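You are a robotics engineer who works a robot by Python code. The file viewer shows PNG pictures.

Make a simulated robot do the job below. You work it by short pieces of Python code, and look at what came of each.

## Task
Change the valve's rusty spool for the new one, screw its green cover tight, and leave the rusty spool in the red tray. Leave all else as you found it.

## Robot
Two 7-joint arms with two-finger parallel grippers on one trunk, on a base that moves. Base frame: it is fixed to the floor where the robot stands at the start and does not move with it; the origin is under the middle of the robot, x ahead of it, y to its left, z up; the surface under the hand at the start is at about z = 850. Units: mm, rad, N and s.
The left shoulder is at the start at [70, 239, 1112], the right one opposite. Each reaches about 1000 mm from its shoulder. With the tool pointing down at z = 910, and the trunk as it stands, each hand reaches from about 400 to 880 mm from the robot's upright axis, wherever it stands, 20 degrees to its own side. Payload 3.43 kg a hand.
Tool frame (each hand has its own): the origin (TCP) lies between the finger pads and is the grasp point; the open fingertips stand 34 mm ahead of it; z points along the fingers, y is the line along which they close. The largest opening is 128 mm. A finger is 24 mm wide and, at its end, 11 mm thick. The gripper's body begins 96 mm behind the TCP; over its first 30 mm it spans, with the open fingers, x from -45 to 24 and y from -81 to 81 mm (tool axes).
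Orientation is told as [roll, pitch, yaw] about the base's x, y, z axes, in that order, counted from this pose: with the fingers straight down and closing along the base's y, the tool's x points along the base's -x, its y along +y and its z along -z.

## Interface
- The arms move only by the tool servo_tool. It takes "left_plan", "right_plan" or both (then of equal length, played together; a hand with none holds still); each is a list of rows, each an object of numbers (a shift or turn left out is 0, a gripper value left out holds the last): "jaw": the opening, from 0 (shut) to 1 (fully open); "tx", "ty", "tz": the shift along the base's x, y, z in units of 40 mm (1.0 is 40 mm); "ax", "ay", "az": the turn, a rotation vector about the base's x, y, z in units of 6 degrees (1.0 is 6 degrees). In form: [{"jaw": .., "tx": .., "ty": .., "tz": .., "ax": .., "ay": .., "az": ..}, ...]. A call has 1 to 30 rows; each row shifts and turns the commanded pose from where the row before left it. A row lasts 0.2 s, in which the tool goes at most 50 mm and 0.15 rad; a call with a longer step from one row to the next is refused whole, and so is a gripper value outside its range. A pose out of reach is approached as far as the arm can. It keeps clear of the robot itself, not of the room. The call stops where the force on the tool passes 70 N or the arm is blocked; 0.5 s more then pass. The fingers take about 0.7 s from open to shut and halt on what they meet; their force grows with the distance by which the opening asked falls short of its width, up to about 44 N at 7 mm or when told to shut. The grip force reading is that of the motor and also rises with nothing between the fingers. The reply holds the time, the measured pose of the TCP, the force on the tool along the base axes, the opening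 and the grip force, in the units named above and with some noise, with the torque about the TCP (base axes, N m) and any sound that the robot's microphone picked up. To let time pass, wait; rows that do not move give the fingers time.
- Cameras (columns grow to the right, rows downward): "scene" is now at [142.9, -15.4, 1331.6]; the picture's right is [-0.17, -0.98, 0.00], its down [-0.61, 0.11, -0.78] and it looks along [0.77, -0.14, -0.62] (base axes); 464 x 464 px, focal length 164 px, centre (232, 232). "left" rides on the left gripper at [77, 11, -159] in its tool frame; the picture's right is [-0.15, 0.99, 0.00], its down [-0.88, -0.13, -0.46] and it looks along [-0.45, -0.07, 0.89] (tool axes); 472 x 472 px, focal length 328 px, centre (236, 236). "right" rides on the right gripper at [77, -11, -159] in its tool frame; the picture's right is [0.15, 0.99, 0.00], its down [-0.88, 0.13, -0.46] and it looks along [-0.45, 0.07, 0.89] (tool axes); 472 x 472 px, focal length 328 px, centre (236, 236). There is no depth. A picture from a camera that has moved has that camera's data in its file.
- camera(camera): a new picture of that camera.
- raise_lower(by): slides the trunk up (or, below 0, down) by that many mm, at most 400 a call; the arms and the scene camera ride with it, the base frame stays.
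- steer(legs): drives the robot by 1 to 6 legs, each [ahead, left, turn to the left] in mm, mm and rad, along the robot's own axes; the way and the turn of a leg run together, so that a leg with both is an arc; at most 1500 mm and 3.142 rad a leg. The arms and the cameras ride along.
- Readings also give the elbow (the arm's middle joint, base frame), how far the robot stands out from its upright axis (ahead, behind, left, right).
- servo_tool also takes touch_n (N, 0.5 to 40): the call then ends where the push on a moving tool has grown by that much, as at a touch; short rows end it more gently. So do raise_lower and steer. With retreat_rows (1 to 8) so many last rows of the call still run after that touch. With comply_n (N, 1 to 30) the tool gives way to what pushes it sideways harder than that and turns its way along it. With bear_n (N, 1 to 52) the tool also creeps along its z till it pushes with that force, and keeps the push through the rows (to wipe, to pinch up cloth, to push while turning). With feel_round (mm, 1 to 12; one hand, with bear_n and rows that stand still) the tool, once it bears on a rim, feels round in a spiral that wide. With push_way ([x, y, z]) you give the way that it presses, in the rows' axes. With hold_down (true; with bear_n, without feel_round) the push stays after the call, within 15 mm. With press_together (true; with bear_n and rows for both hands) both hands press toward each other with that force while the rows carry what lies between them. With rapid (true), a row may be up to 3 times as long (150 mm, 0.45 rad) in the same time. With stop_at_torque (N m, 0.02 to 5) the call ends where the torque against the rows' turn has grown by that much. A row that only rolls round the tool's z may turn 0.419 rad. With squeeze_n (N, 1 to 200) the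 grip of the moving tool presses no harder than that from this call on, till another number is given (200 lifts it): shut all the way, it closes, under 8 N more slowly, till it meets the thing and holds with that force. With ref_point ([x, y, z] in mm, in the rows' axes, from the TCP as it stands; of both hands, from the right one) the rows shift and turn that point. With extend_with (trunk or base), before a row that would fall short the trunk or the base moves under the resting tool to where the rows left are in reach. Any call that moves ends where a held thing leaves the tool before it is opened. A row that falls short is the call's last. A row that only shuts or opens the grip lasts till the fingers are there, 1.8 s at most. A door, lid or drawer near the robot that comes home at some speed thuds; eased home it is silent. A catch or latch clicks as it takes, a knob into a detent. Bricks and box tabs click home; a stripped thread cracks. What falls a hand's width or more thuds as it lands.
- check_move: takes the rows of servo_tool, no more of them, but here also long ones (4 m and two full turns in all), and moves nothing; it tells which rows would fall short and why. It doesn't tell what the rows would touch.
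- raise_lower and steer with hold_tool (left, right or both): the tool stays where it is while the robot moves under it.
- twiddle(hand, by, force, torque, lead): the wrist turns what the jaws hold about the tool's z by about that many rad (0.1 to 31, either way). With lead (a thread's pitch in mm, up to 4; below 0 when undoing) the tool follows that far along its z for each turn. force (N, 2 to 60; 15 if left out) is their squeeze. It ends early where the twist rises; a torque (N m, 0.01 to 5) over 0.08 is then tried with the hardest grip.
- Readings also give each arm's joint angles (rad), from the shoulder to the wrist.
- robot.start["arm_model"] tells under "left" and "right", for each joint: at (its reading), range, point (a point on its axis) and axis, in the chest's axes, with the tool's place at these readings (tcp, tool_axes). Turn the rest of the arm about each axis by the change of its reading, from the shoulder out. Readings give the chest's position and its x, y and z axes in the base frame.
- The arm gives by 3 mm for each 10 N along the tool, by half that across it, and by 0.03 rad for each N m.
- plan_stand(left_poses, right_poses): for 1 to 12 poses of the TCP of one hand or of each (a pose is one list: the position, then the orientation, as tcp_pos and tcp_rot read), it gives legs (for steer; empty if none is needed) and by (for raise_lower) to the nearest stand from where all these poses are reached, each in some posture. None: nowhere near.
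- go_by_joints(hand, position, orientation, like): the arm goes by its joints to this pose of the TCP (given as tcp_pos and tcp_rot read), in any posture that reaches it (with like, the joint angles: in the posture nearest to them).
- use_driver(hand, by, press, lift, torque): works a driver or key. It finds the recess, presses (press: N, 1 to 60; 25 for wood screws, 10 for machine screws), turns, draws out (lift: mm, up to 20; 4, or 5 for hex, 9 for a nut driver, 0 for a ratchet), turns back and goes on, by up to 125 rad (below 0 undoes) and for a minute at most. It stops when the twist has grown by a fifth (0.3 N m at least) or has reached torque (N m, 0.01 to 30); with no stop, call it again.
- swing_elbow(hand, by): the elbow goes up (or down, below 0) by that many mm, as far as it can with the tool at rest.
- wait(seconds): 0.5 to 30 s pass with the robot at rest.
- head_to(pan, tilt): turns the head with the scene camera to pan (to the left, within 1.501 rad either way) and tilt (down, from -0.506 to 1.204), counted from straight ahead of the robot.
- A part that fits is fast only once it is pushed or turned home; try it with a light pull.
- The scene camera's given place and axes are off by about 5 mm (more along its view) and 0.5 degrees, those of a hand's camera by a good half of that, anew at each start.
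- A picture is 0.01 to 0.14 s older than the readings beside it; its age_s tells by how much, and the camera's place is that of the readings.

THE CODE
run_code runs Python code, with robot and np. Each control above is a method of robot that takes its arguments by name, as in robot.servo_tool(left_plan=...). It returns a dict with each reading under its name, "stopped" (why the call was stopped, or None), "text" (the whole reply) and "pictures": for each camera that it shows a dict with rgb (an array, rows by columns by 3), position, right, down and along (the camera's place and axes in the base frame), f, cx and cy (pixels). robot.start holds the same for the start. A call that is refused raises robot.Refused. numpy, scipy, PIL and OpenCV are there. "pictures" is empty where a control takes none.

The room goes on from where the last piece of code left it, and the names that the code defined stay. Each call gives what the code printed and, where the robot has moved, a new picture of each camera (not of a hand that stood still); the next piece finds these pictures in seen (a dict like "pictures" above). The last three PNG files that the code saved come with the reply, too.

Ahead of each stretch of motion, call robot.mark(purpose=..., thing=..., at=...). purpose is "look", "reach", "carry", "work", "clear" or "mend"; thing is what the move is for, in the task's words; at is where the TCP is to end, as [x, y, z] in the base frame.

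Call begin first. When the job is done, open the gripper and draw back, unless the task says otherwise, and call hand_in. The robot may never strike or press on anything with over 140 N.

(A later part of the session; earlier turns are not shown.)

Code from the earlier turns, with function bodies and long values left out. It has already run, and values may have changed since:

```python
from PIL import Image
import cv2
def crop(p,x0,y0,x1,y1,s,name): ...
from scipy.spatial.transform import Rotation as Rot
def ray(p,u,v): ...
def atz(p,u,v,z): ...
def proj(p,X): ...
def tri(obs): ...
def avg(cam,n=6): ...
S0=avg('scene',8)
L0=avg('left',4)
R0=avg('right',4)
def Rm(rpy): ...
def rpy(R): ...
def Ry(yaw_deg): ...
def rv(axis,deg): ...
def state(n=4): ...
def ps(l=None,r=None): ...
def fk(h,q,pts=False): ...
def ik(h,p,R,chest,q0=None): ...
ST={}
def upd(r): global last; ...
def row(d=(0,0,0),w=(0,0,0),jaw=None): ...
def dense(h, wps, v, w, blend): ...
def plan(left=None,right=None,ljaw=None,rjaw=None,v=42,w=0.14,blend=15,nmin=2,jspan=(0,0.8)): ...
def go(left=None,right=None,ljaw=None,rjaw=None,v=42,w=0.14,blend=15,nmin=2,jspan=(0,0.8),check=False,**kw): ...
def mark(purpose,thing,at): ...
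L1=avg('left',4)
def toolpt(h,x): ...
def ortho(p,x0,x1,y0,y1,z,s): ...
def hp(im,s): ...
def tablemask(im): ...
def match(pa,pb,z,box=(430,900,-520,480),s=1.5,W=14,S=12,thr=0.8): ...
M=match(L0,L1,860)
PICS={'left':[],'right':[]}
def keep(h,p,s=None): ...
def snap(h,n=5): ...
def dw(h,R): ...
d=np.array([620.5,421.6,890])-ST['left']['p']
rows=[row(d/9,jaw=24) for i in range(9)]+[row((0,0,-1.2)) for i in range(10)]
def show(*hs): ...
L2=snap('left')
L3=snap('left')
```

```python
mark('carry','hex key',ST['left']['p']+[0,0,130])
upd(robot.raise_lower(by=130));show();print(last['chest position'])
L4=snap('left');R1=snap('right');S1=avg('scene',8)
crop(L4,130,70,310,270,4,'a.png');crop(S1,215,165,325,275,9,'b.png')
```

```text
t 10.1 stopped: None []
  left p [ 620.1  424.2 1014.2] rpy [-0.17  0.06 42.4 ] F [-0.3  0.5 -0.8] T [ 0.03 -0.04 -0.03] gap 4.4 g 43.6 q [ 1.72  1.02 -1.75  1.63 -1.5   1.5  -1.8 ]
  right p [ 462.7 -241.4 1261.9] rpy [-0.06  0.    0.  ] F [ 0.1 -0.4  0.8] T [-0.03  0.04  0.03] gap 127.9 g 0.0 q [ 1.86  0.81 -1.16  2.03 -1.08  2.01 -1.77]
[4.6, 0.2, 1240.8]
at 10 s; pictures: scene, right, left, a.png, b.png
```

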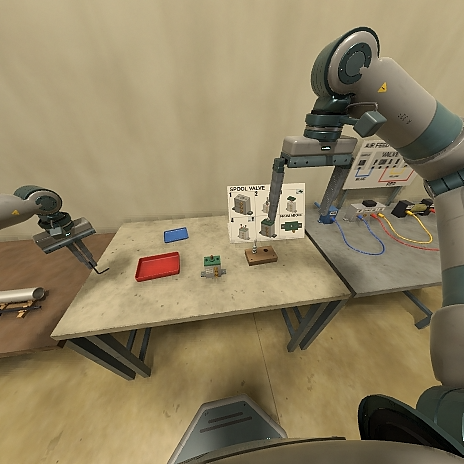

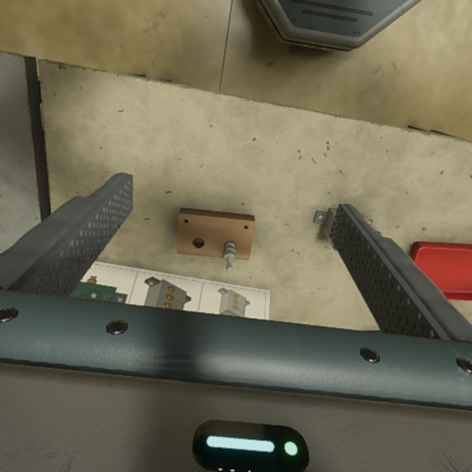

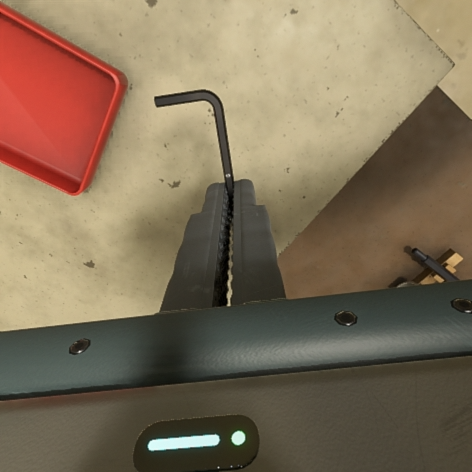

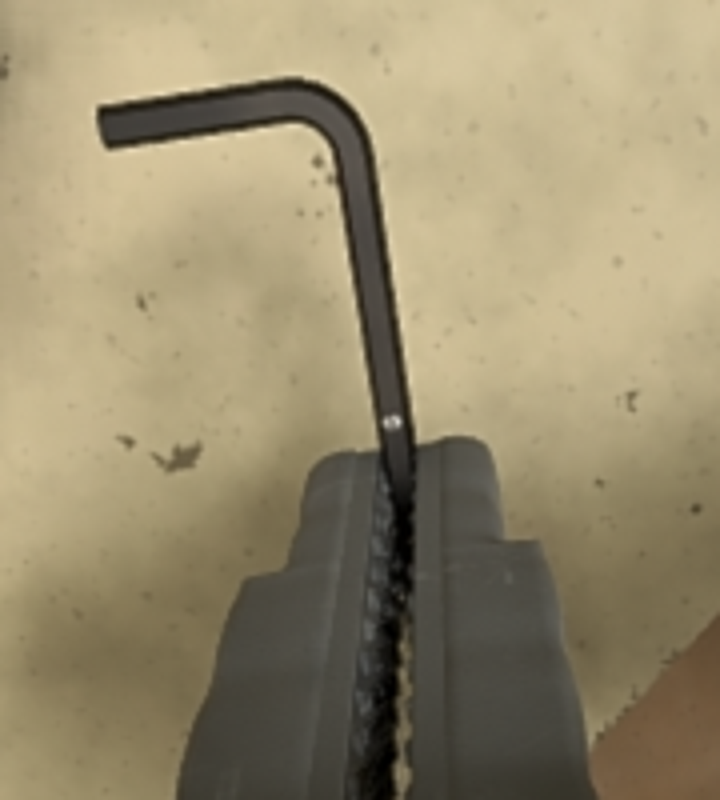

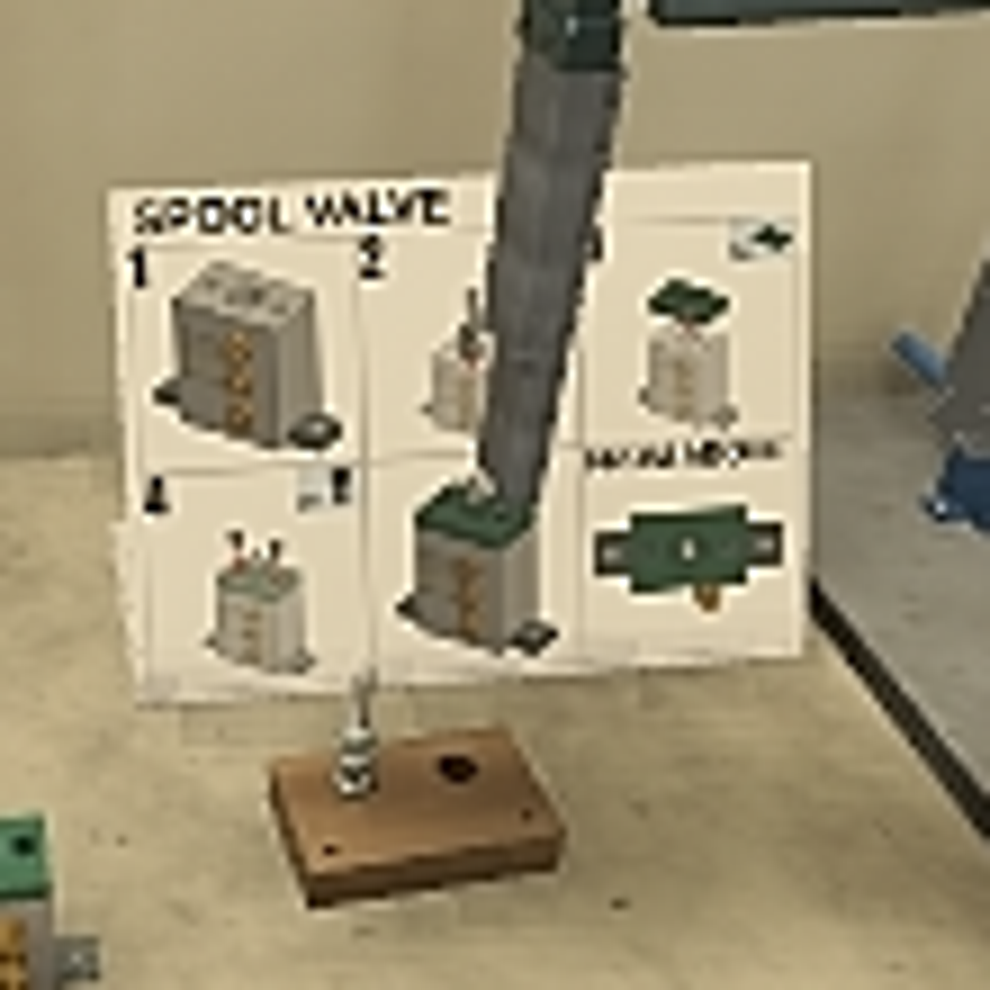

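```python
mark('carry','hex key',ST['left']['p']+[150,-145,0])
upd(robot.steer(legs=[[150,-145,0]]));show();print(last['chest position'],last['robot x, y, heading'])
L5=snap('left');R2=snap('right');S2=avg('scene',8)
crop(S2,165,175,315,305,7,'b.png');crop(S2,110,270,210,350,8,'a.png')
```

```text
t 12.7 stopped: None []
  left p [ 771.3  276.3 1013.8] rpy [ 0.    0.11 42.46] F [ 0.6 -0.6 -0.6] T [-0.02 -0.01 -0.01] gap 4.4 g 43.8 q [ 1.72  1.02 -1.75  1.63 -1.5   1.5  -1.8 ]
  right p [ 613.4 -386.8 1263.2] rpy [-0.06  0.   -0.06] F [ 0.4  0.1 -0.2] T [-0.01  0.01  0.  ] gap 127.9 g 0.0 q [ 1.86  0.81 -1.16  2.03 -1.08  2.01 -1.77]
[155.0, -144.7, 1240.0] [153.5, -143.2, -0.008]
at 13 s; pictures: scene, right, left, b.png, a.png
```

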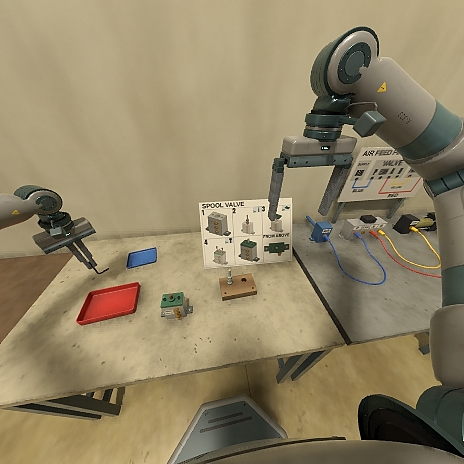

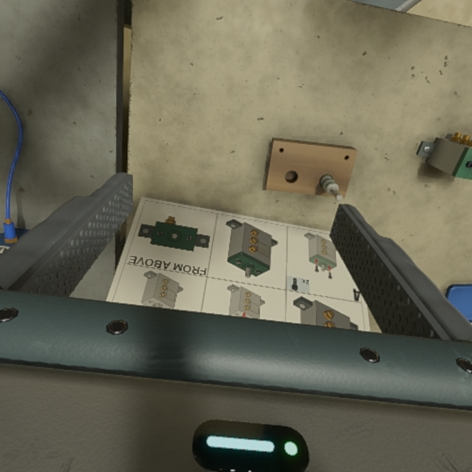

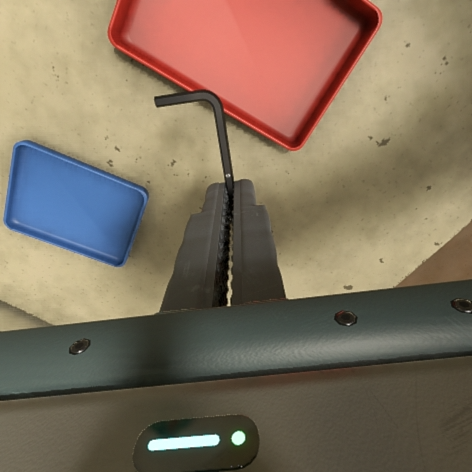

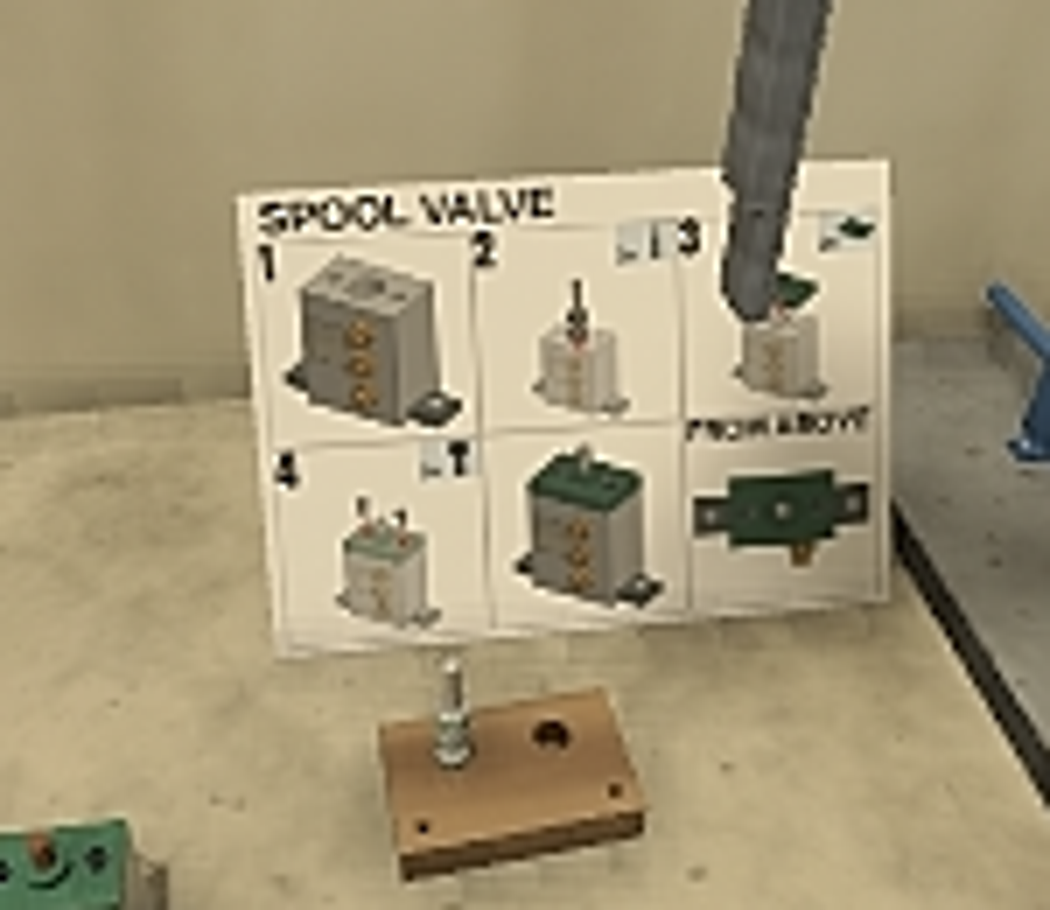

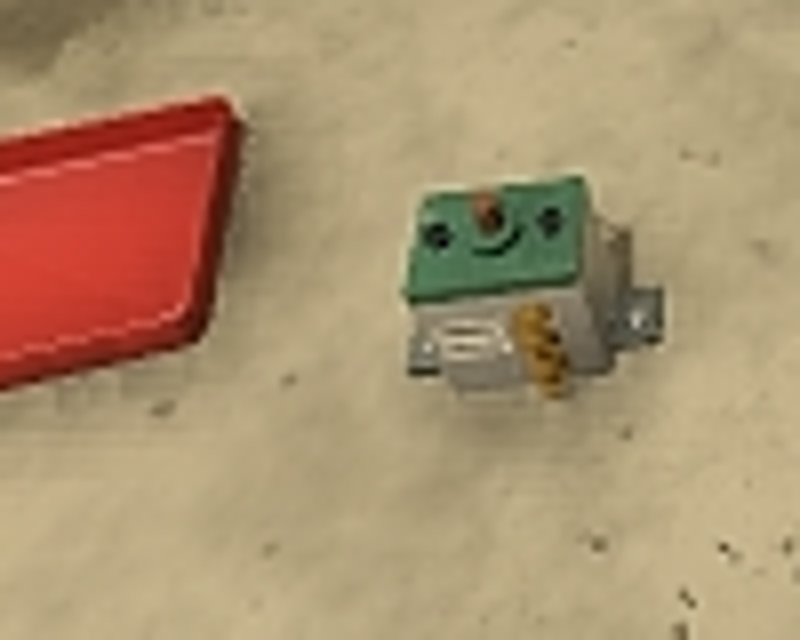

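```python
im=Image.fromarray(R2['rgb']).crop((120,190,370,335)).rotate(180);im.resize((1250,725),Image.BICUBIC).save('a.png')
print('screwL',tri([(S0,175+224/8,205+247/8),(S2,110+437/8,270+235/8)]))
print('screwR',tri([(S0,175+327/8,205+240/8),(S2,110+551/8,270+220/8),(R2,470,164)]))
print('stem',tri([(S0,175+273/8,205+204/8),(S2,110+483/8,270+198/8)]))
def intool(p,u,v,zt):
    o,d=ray(p,u,v);o=p['tR'].T@(o-p['tp']);d=p['tR'].T@d;return o+d*(zt-o[2])/d[2]
for uv in [(130+127/5,70+158/5),(130+433/5,70+116/5),(130+497/5,70+560/5),(130+450/5,70+250/5)]: print(intool(L3,*uv,32.5))
print('tip',intool(L2,235.5,244,32.5))
def RHf(az,th): return rv([0,0,1],az)@rv([1,0,0],-th)@Ry(90)
for az in (0,20):
  R_=RHf(az,90);K=np.array([600,-20,1060.])
  go(left=[(K-32.5*R_[:,2],R_)],right=[(K+[0,0,125],Ry(az))],rjaw=30,check=True)
```

```text
screwL (array([615.959,   8.754, 945.448]), [0.3, 0.3])
screwR (array([611.757, -38.689, 945.994]), [0.39, 2.55, 2.81])
stem (array([614.798, -15.177, 968.269]), [0.6, 0.6])
[ 68.898 -33.541  32.5  ]
[68.123 -0.167 32.5  ]
[18.634 -1.105 32.5  ]
[54.449 -0.68  32.5  ]
tip [-23.867  -3.775  32.5  ]
15 rows every row is in reach
16 rows every row is in reach
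at 13 s; pictures: scene, a.png
```

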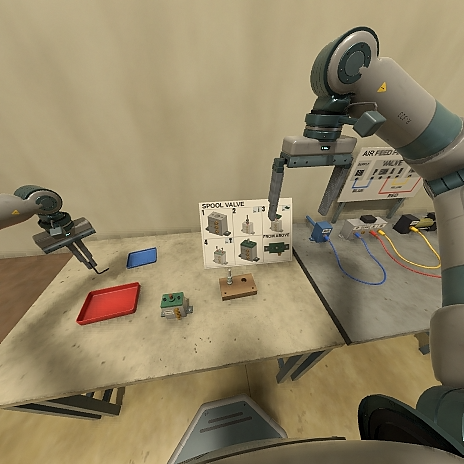

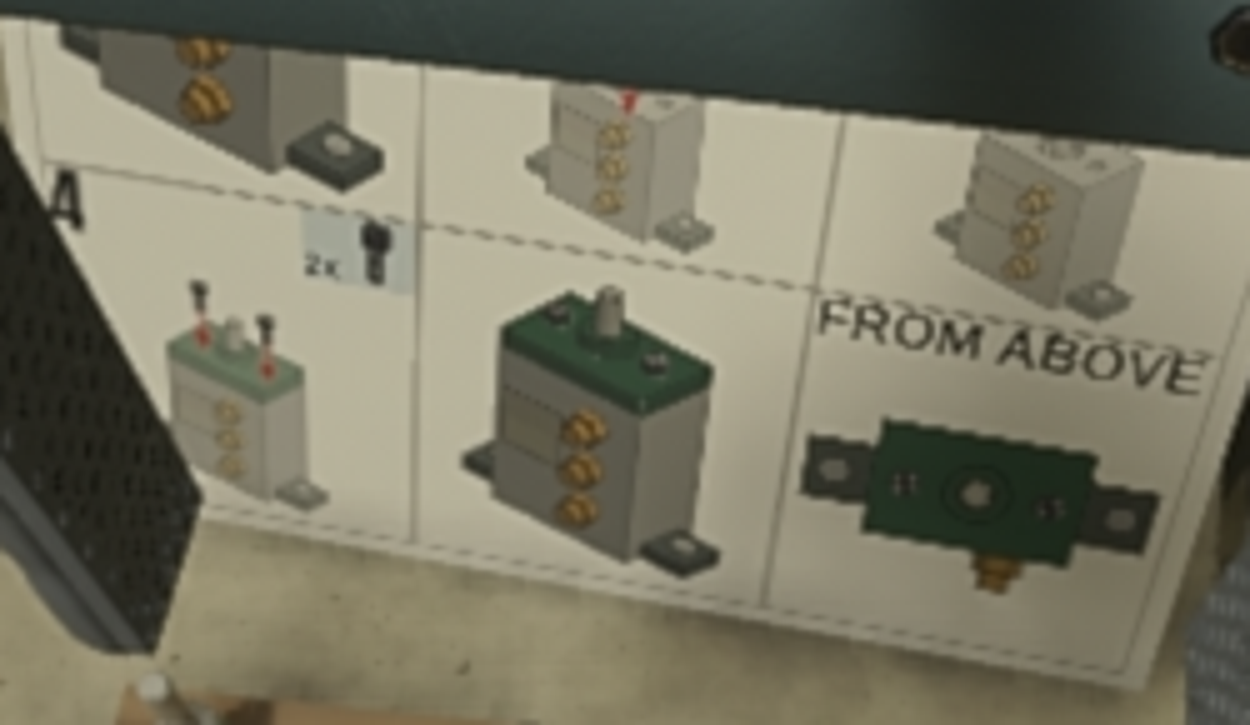

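```python
az=20;RL=RHf(az,90);K=np.array([635,0,1055.])
a=dict(left=[(K-32.5*RL[:,2],RL)],right=[(K+[0,0,120],Ry(az))],rjaw=28)
go(**a,check=True)
t=robot.check_move(**plan(**a))['text']
if 'every row' in t:
    mark('carry','hex key',K-32.5*RL[:,2]);go(**a)
    L6=snap('left');R3=snap('right');crop(R3,130,60,330,260,5,'a.png');crop(L6,130,0,330,200,5,'b.png')
```

```text
16 rows every row is in reach
t 17.2 stopped: None [("left joints allow a turn about the tool's z of", [2.094, -5.934]), ("right joints allow a turn about the tool's z of", [4.887, -1.222])]
  left p [ 624.1   31.  1056.4] rpy [ 26.76  89.9  136.54] F [-0.8 -0.4 -0.2] T [ 0.   -0.02  0.03] gap 4.2 g 44.0 q [ 0.77  1.31 -1.24  2.24  0.22  0.35 -2.27]
  right p [ 632.9   -1.9 1175.2] rpy [ 0.11  0.06 19.94] F [ 0.7  0.4 -0.4] T [0.03 0.02 0.  ] gap 28.2 g 0.1 q [ 1.92 -0.03 -1.51  1.6  -1.22  1.61 -1.85]
at 17 s; pictures: scene, right, left, a.png, b.png
```

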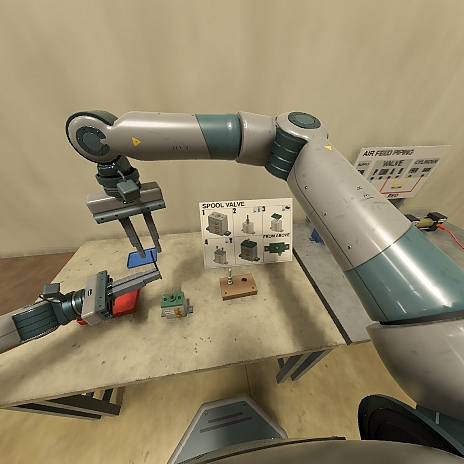

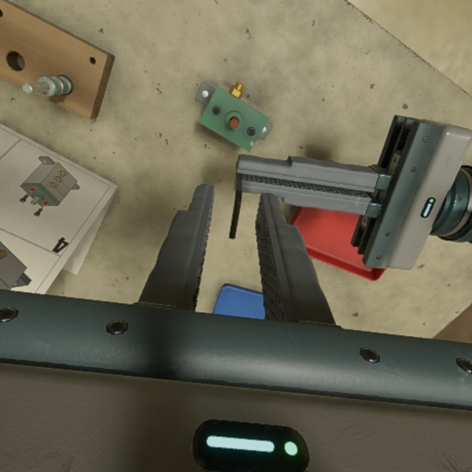

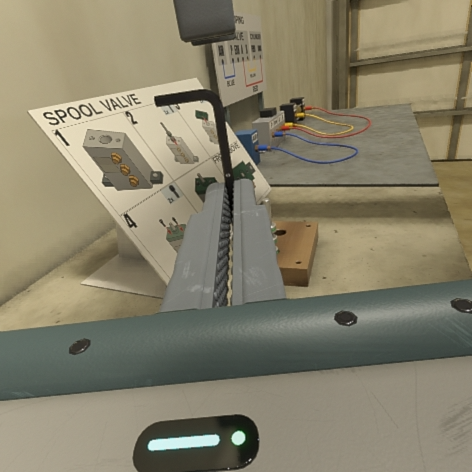

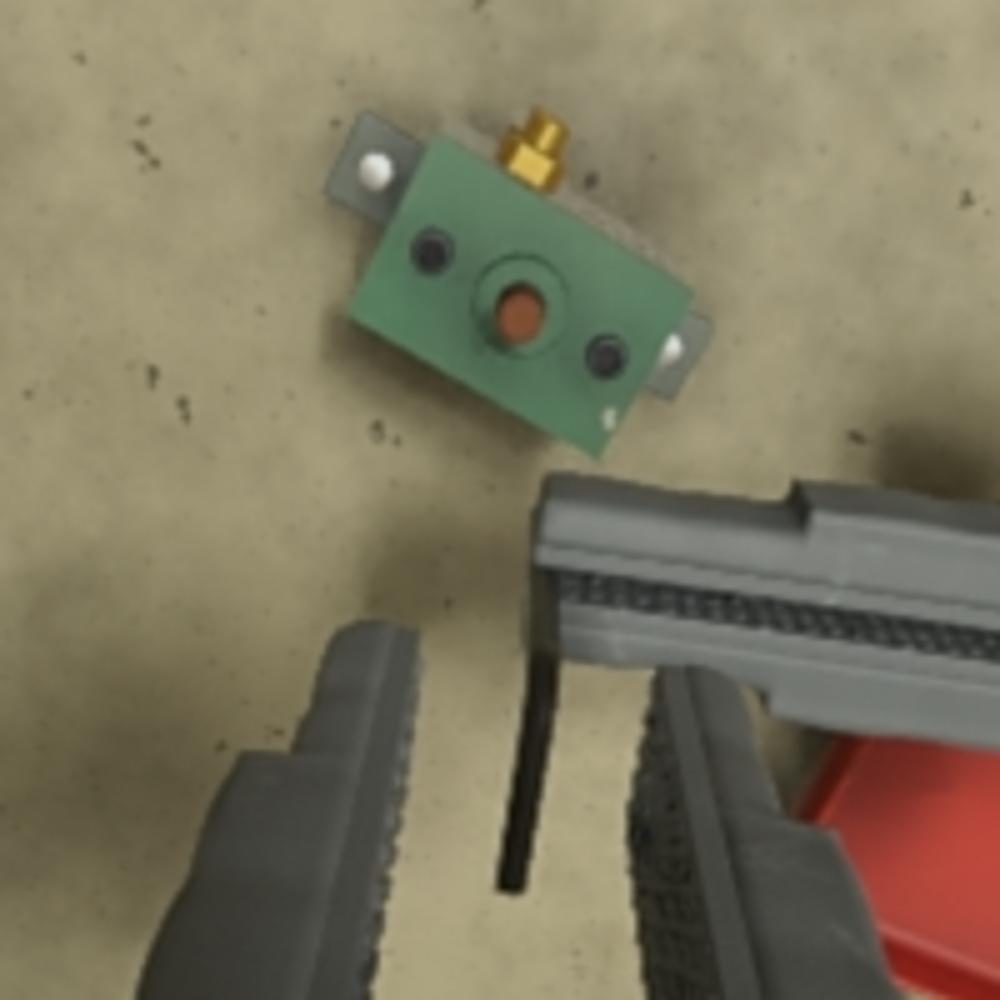

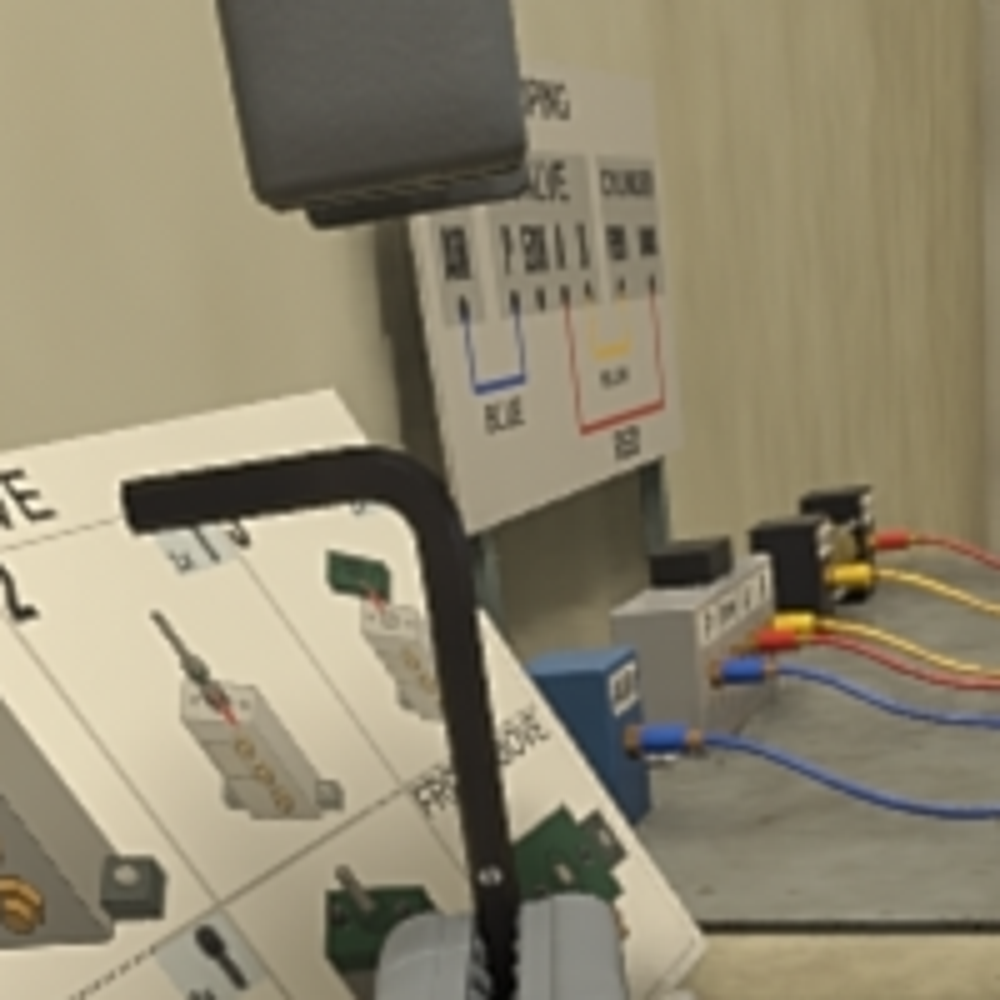

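```python
RLm=ST['left']['R'];Rr=np.column_stack([RLm[:,1],-RLm[:,2],-RLm[:,0]]);print(np.linalg.det(Rr),np.degrees(rpy(Rr)))
tg=toolpt('left',[59,0,32.5]);print(tg)
mark('reach','hex key',tg)
go(right=[(tg,Rr)],v=20)
L7=snap('left');R4=snap('right');crop(R4,130,90,330,290,5,'a.png');crop(L7,130,0,330,200,5,'b.png')
print(ST['right']['R'].T@(toolpt('left',[59,0,32.5])-ST['right']['p']),ST['left']['p'])
```

```text
1.0000000000000002 [ 0.092  0.046 19.779]
[ 635.175    0.344 1115.348]
t 18.7 stopped: None [("right joints allow a turn about the tool's z of", [5.061, -1.222])]
  right p [ 635.5    1.1 1114.9] rpy [ 0.11  0.17 19.94] F [0.  0.2 0.3] T [-0.01  0.05  0.03] gap 28.2 g 0.1 q [ 1.85 -0.03 -1.58  1.64 -1.3   1.53 -1.83]
[ 0.28  -0.641 -0.291] [ 624.2   31.1 1056.3]
at 19 s; pictures: scene, right, a.png, b.png
```

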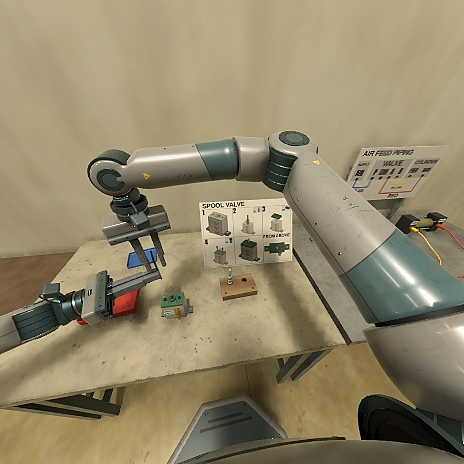

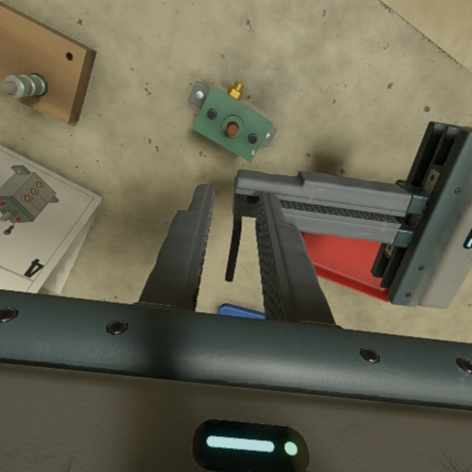

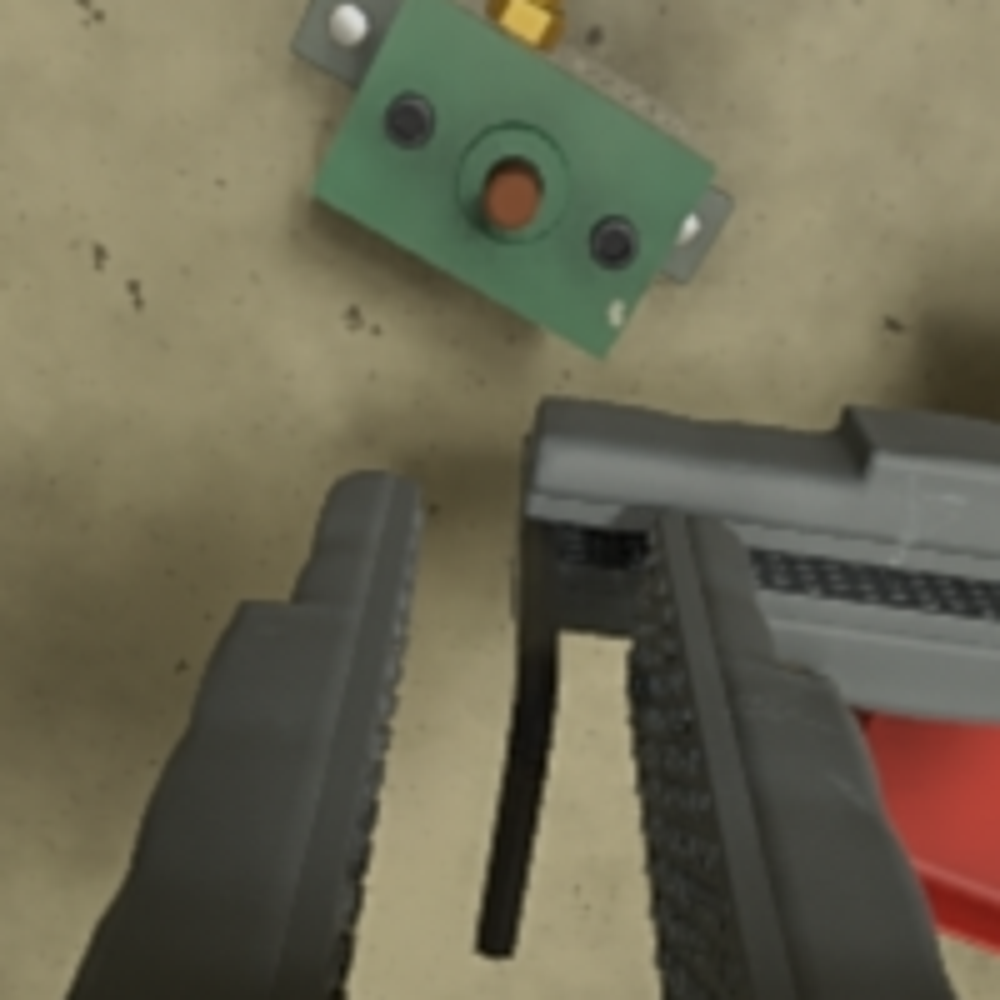

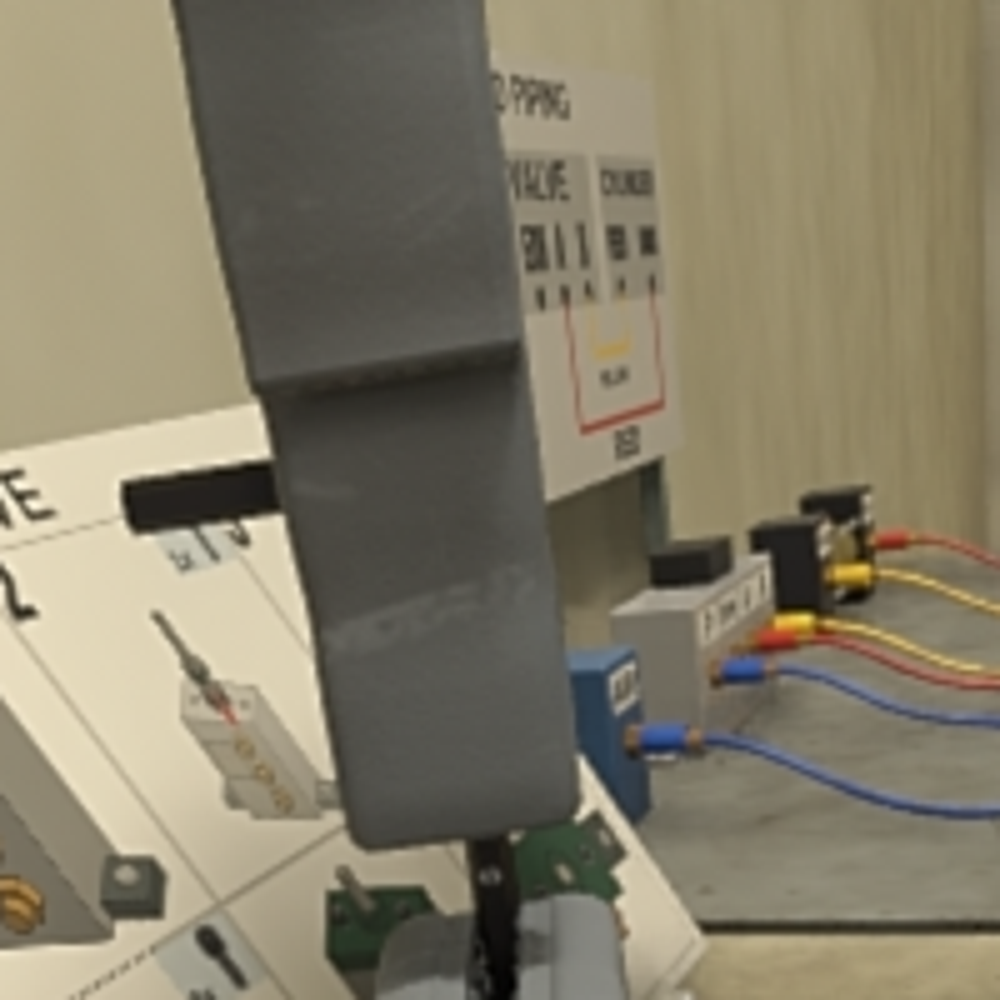

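```python
upd(robot.servo_tool(right_plan=[{'jaw':0}]));show()
HO=dict(left=dict(ST['left']),right=dict(ST['right']))
L8=snap('left');R5=snap('right');crop(R5,130,90,330,290,4,'a.png');crop(L8,130,0,330,200,4,'b.png')
```

```text
t 19.3 stopped: None [('left_mean force', [0.02, -0.13, -0.57]), ('right_mean force', [0.1, 0.26, 0.21]), ("right joints allow a turn about the tool's z of", [5.061, -1.222])]
  left p [ 624.3   30.9 1056.4] rpy [ 126.22   89.9  -123.82] F [-0.2 -0.8 -0.8] T [-0.12 -0.05  0.03] gap 4.4 g 44.4 q [ 0.76  1.31 -1.23  2.24  0.23  0.35 -2.27]
  right p [ 635.7    1.6 1117.7] rpy [ 0.34  0.29 19.88] F [-0.1  0.5 -0.7] T [ 0.23  0.04 -0.03] gap 4.3 g 44.4 q [ 1.85 -0.03 -1.58  1.64 -1.29  1.53 -1.83]
at 19 s; pictures: scene, right, left, a.png, b.png
```

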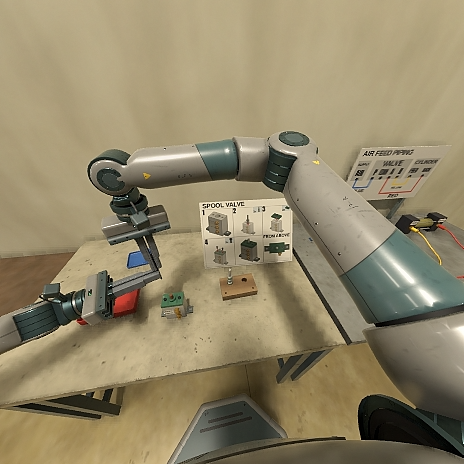

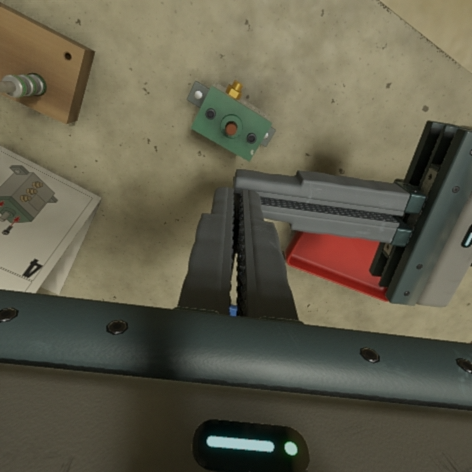

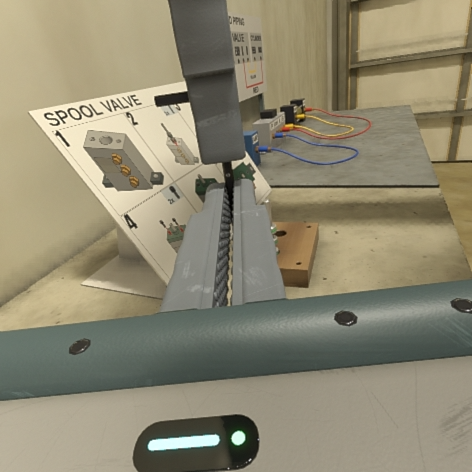

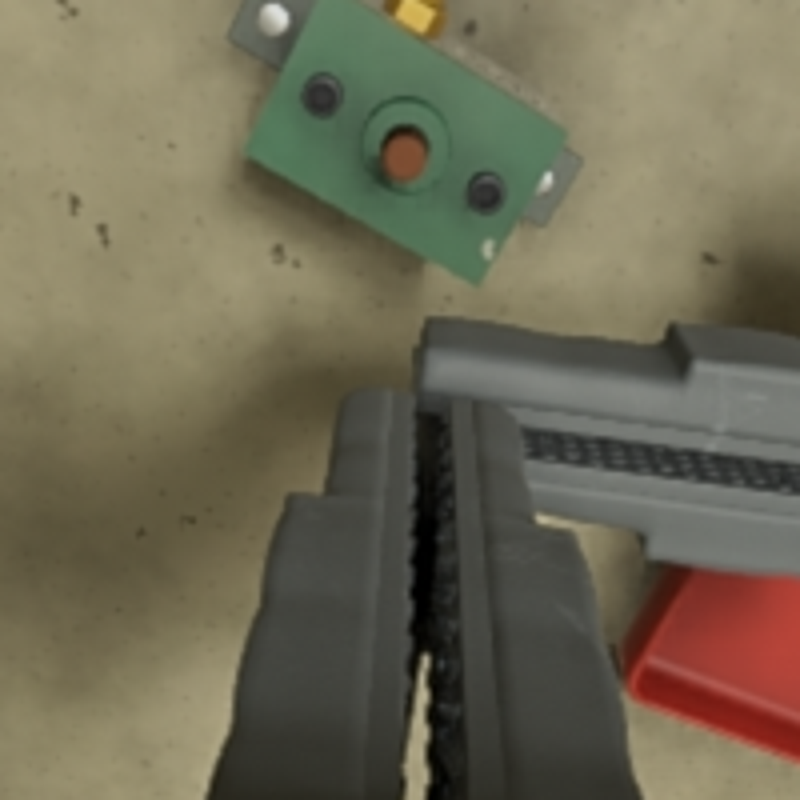

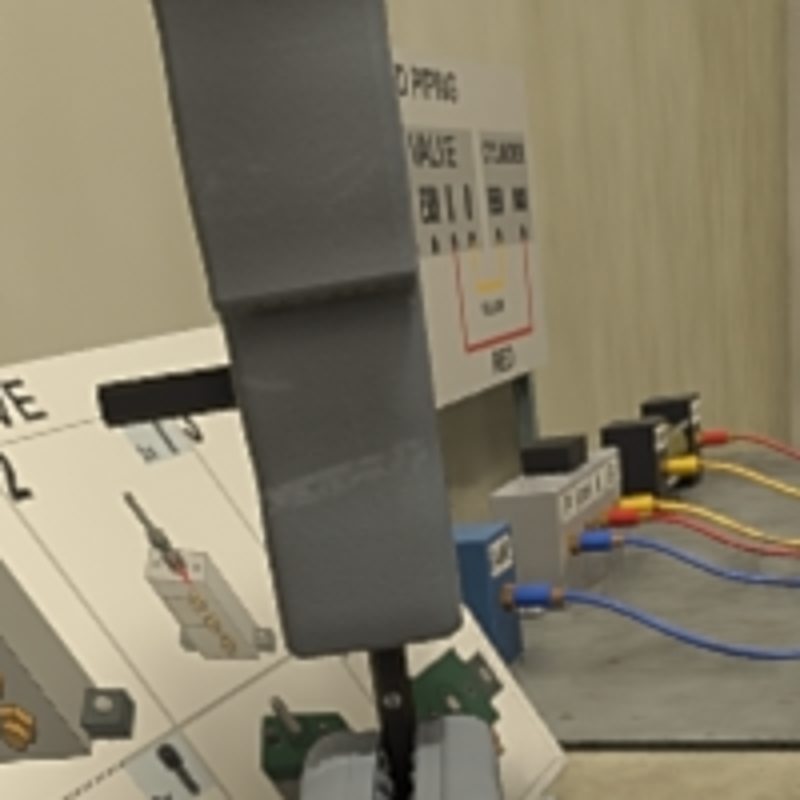

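```python
tg=toolpt('left',[0,0,-110])+[0,0,-15]
mark('clear','hex key',tg)
pl=plan(left=[(toolpt('left',[0,0,-25]),None),(tg,None)],ljaw=60,jspan=(0,0.1))
pl['left_plan']=[row(jaw=30)]+pl['left_plan']
upd(robot.servo_tool(**pl));show()
L9=snap('left');R6=snap('right');crop(R6,170,70,310,210,7,'a.png');crop(L9,130,100,350,320,4.5,'b.png')
print(proj(R6,toolpt('right',[0,0,87])),proj(L9,toolpt('right',[0,0,87])))
```

```text
t 21.3 stopped: None [("left joints allow a turn about the tool's z of", [0.524, -5.411])]
  left p [ 586.2  134.8 1040.5] rpy [ -6.93  89.67 102.79] F [ 0.5 -0.7  0. ] T [ 0.03  0.   -0.02] gap 60.3 g 0.0 q [ 0.62  1.53 -1.22  2.14  0.28  0.69 -2.37]
  right p [ 635.1    1.2 1116.3] rpy [ 0.17  0.29 19.88] F [-0.7  0.4 -0.9] T [-0.02  0.    0.  ] gap 4.3 g 44.2 q [ 1.85 -0.03 -1.58  1.64 -1.29  1.53 -1.83]
[235.823 179.999] [236.288 173.777]
at 21 s; pictures: scene, left, a.png, b.png
```

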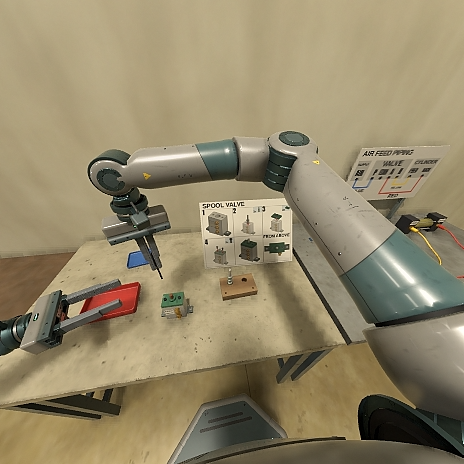

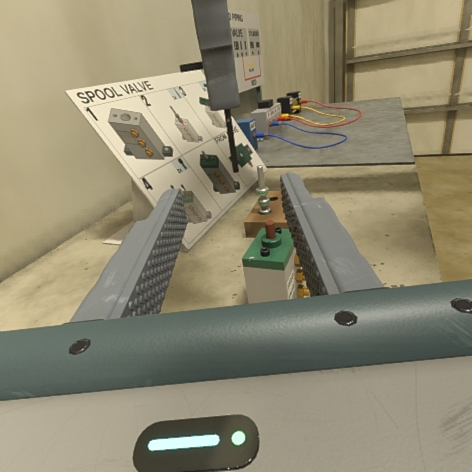

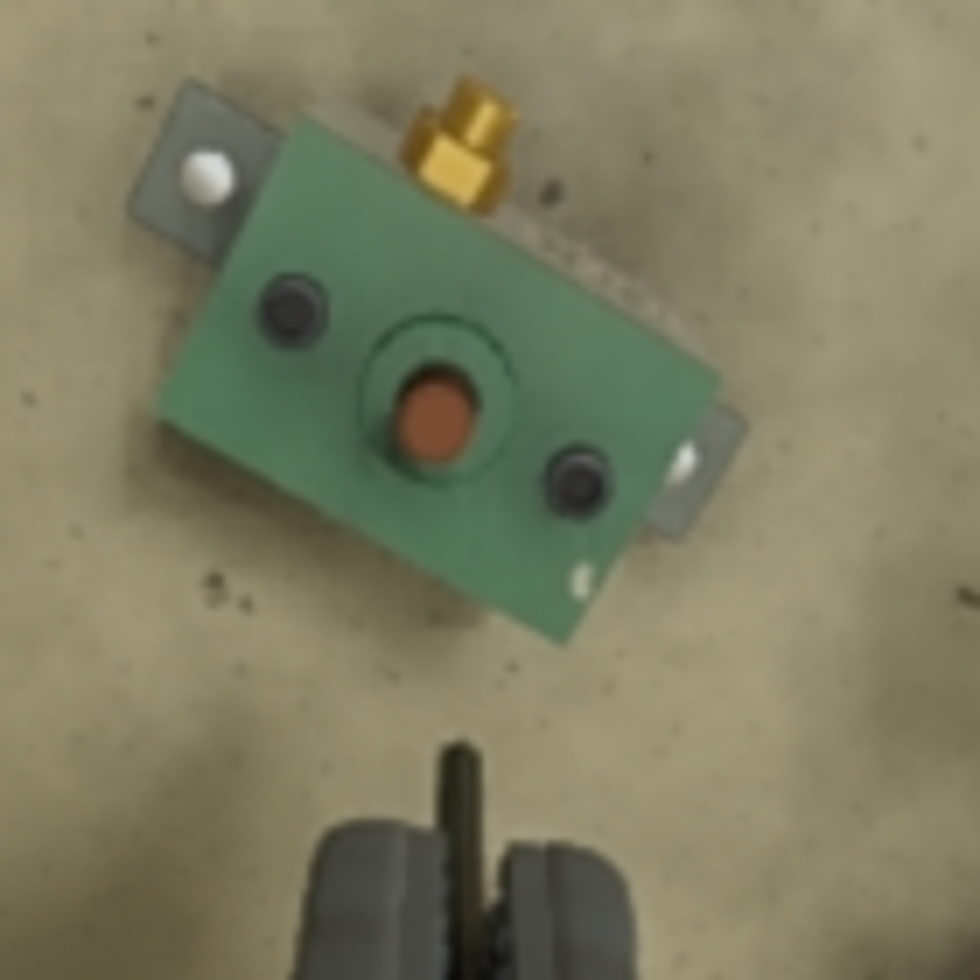

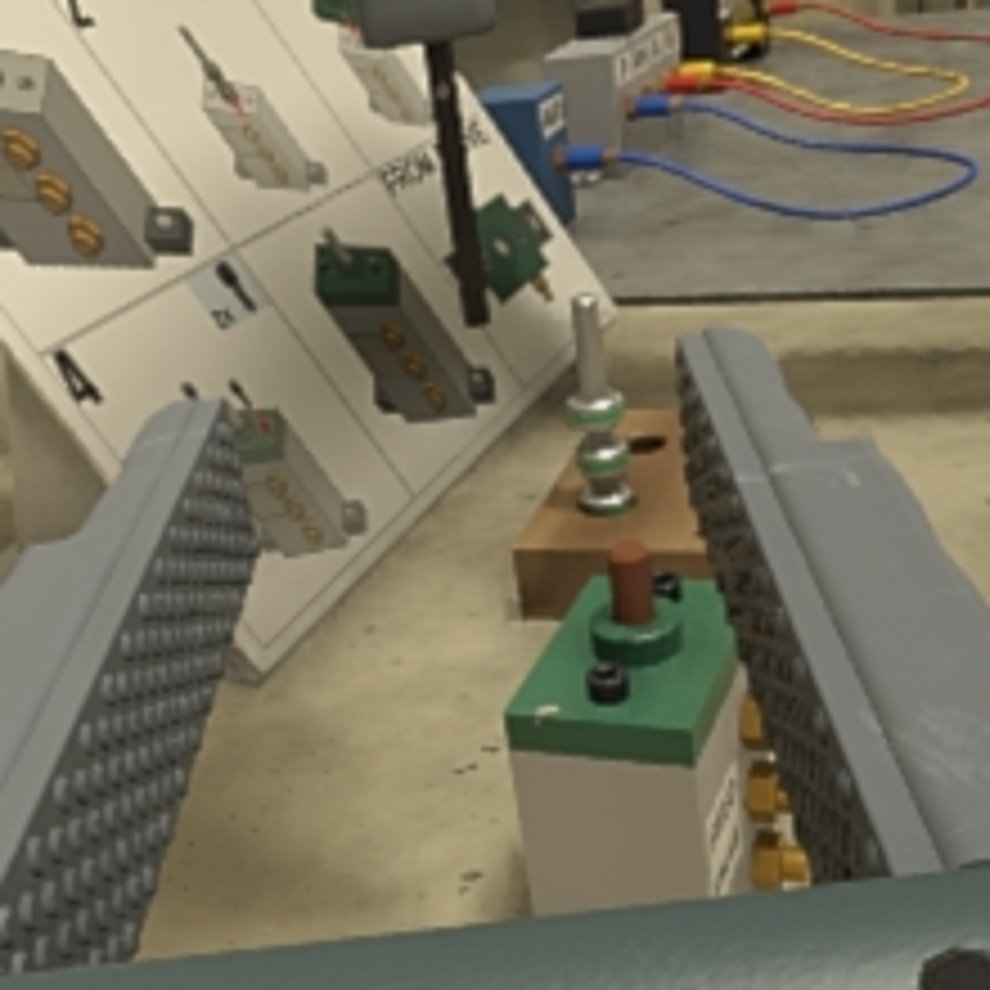

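```python
import itertools
from scipy.sparse import lil_matrix
PB=dict(L0=L0,L1=L1,L2=L2,L4=L4,L5=L5,L6=L6,L9=L9,R0=R0,R1=R1,R2=R2,R3=R3,R4=R4,R6=R6)
def ortho(p,x0,x1,y0,y1,z,s):
    xs=x1-(np.arange(int((x1-x0)*s))+.5)/s;ys=y1-(np.arange(int((y1-y0)*s))+.5)/s
    X,Y=np.meshgrid(xs,ys,indexing='ij');W=np.stack([X,Y,np.full_like(X,z)],-1);uv=proj(p,W)-0.5
    uv[(W-p['position'])@p['along']<10]=-100
    return cv2.remap(p['rgb'],uv[...,0].astype(np.float32),uv[...,1].astype(np.float32),cv2.INTER_CUBIC)
MT={}
def addmatches(names=None,maxn=25):
    for a,b in itertools.combinations(PB,2):
        if (a,b) in MT: continue
        if names is not None and not (a in names and b in names): continue
        M=match(PB[a],PB[b],850,thr=0.82,S=14)
        if len(M)>=4:
            d=np.array([atz(PB[a],*x,850)-atz(PB[b],*y,850) for x,y in M]);ok=np.linalg.norm(d-np.median(d,0),axis=1)<2.5
            M=[m for m,o in zip(M,ok) if o][:maxn]
        MT[a,b]=M if len(M)>=4 else []
addmatches()
print({k:len(v) for k,v in MT.items() if v})
crop(L9,235,210,305,280,14,'a.png');crop(R6,0,20,110,130,9,'b.png');crop(R2,255,125,365,215,9,'c.png')
```

```text
{('L0', 'L1'): 20, ('L0', 'L2'): 24, ('L0', 'L4'): 25, ('L0', 'L5'): 15, ('L0', 'R0'): 25, ('L0', 'R1'): 25, ('L0', 'R2'): 7, ('L0', 'R3'): 22, ('L0', 'R4'): 25, ('L0', 'R6'): 25, ('L1', 'L2'): 12, ('L1', 'L4'): 25, ('L1', 'L5'): 5, ('L1', 'R3'): 8, ('L1', 'R4'): 21, ('L1', 'R6'): 9, ('L2', 'L4'): 20, ('L2', 'L5'): 9, ('L4', 'L5'): 22, ('L4', 'R3'): 25, ('L4', 'R4'): 25, ('L4', 'R6'): 15, ('L5', 'R2'): 8, ('L5', 'R3'): 19, ('L5', 'R4'): 25, ('L5', 'R6'): 22, ('L6', 'L9'): 25, ('R0', 'R1'): 25, ('R0', 'R2'): 25, ('R0', 'R3'): 25, ('R0', 'R4'): 25, ('R0', 'R6'): 25, ('R1', 'R2'): 25, ('R1', 'R3'): 25, ('R1', 'R4'): 25, ('R1', 'R6'): 25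, ('R2', 'R3'): 25, ('R2', 'R4'): 25, ('R2', 'R6'): 25, ('R3', 'R4'): 25, ('R3', 'R6'): 25, ('R4', 'R6'): 25}
at 21 s; pictures: a.png, b.png, c.png
```

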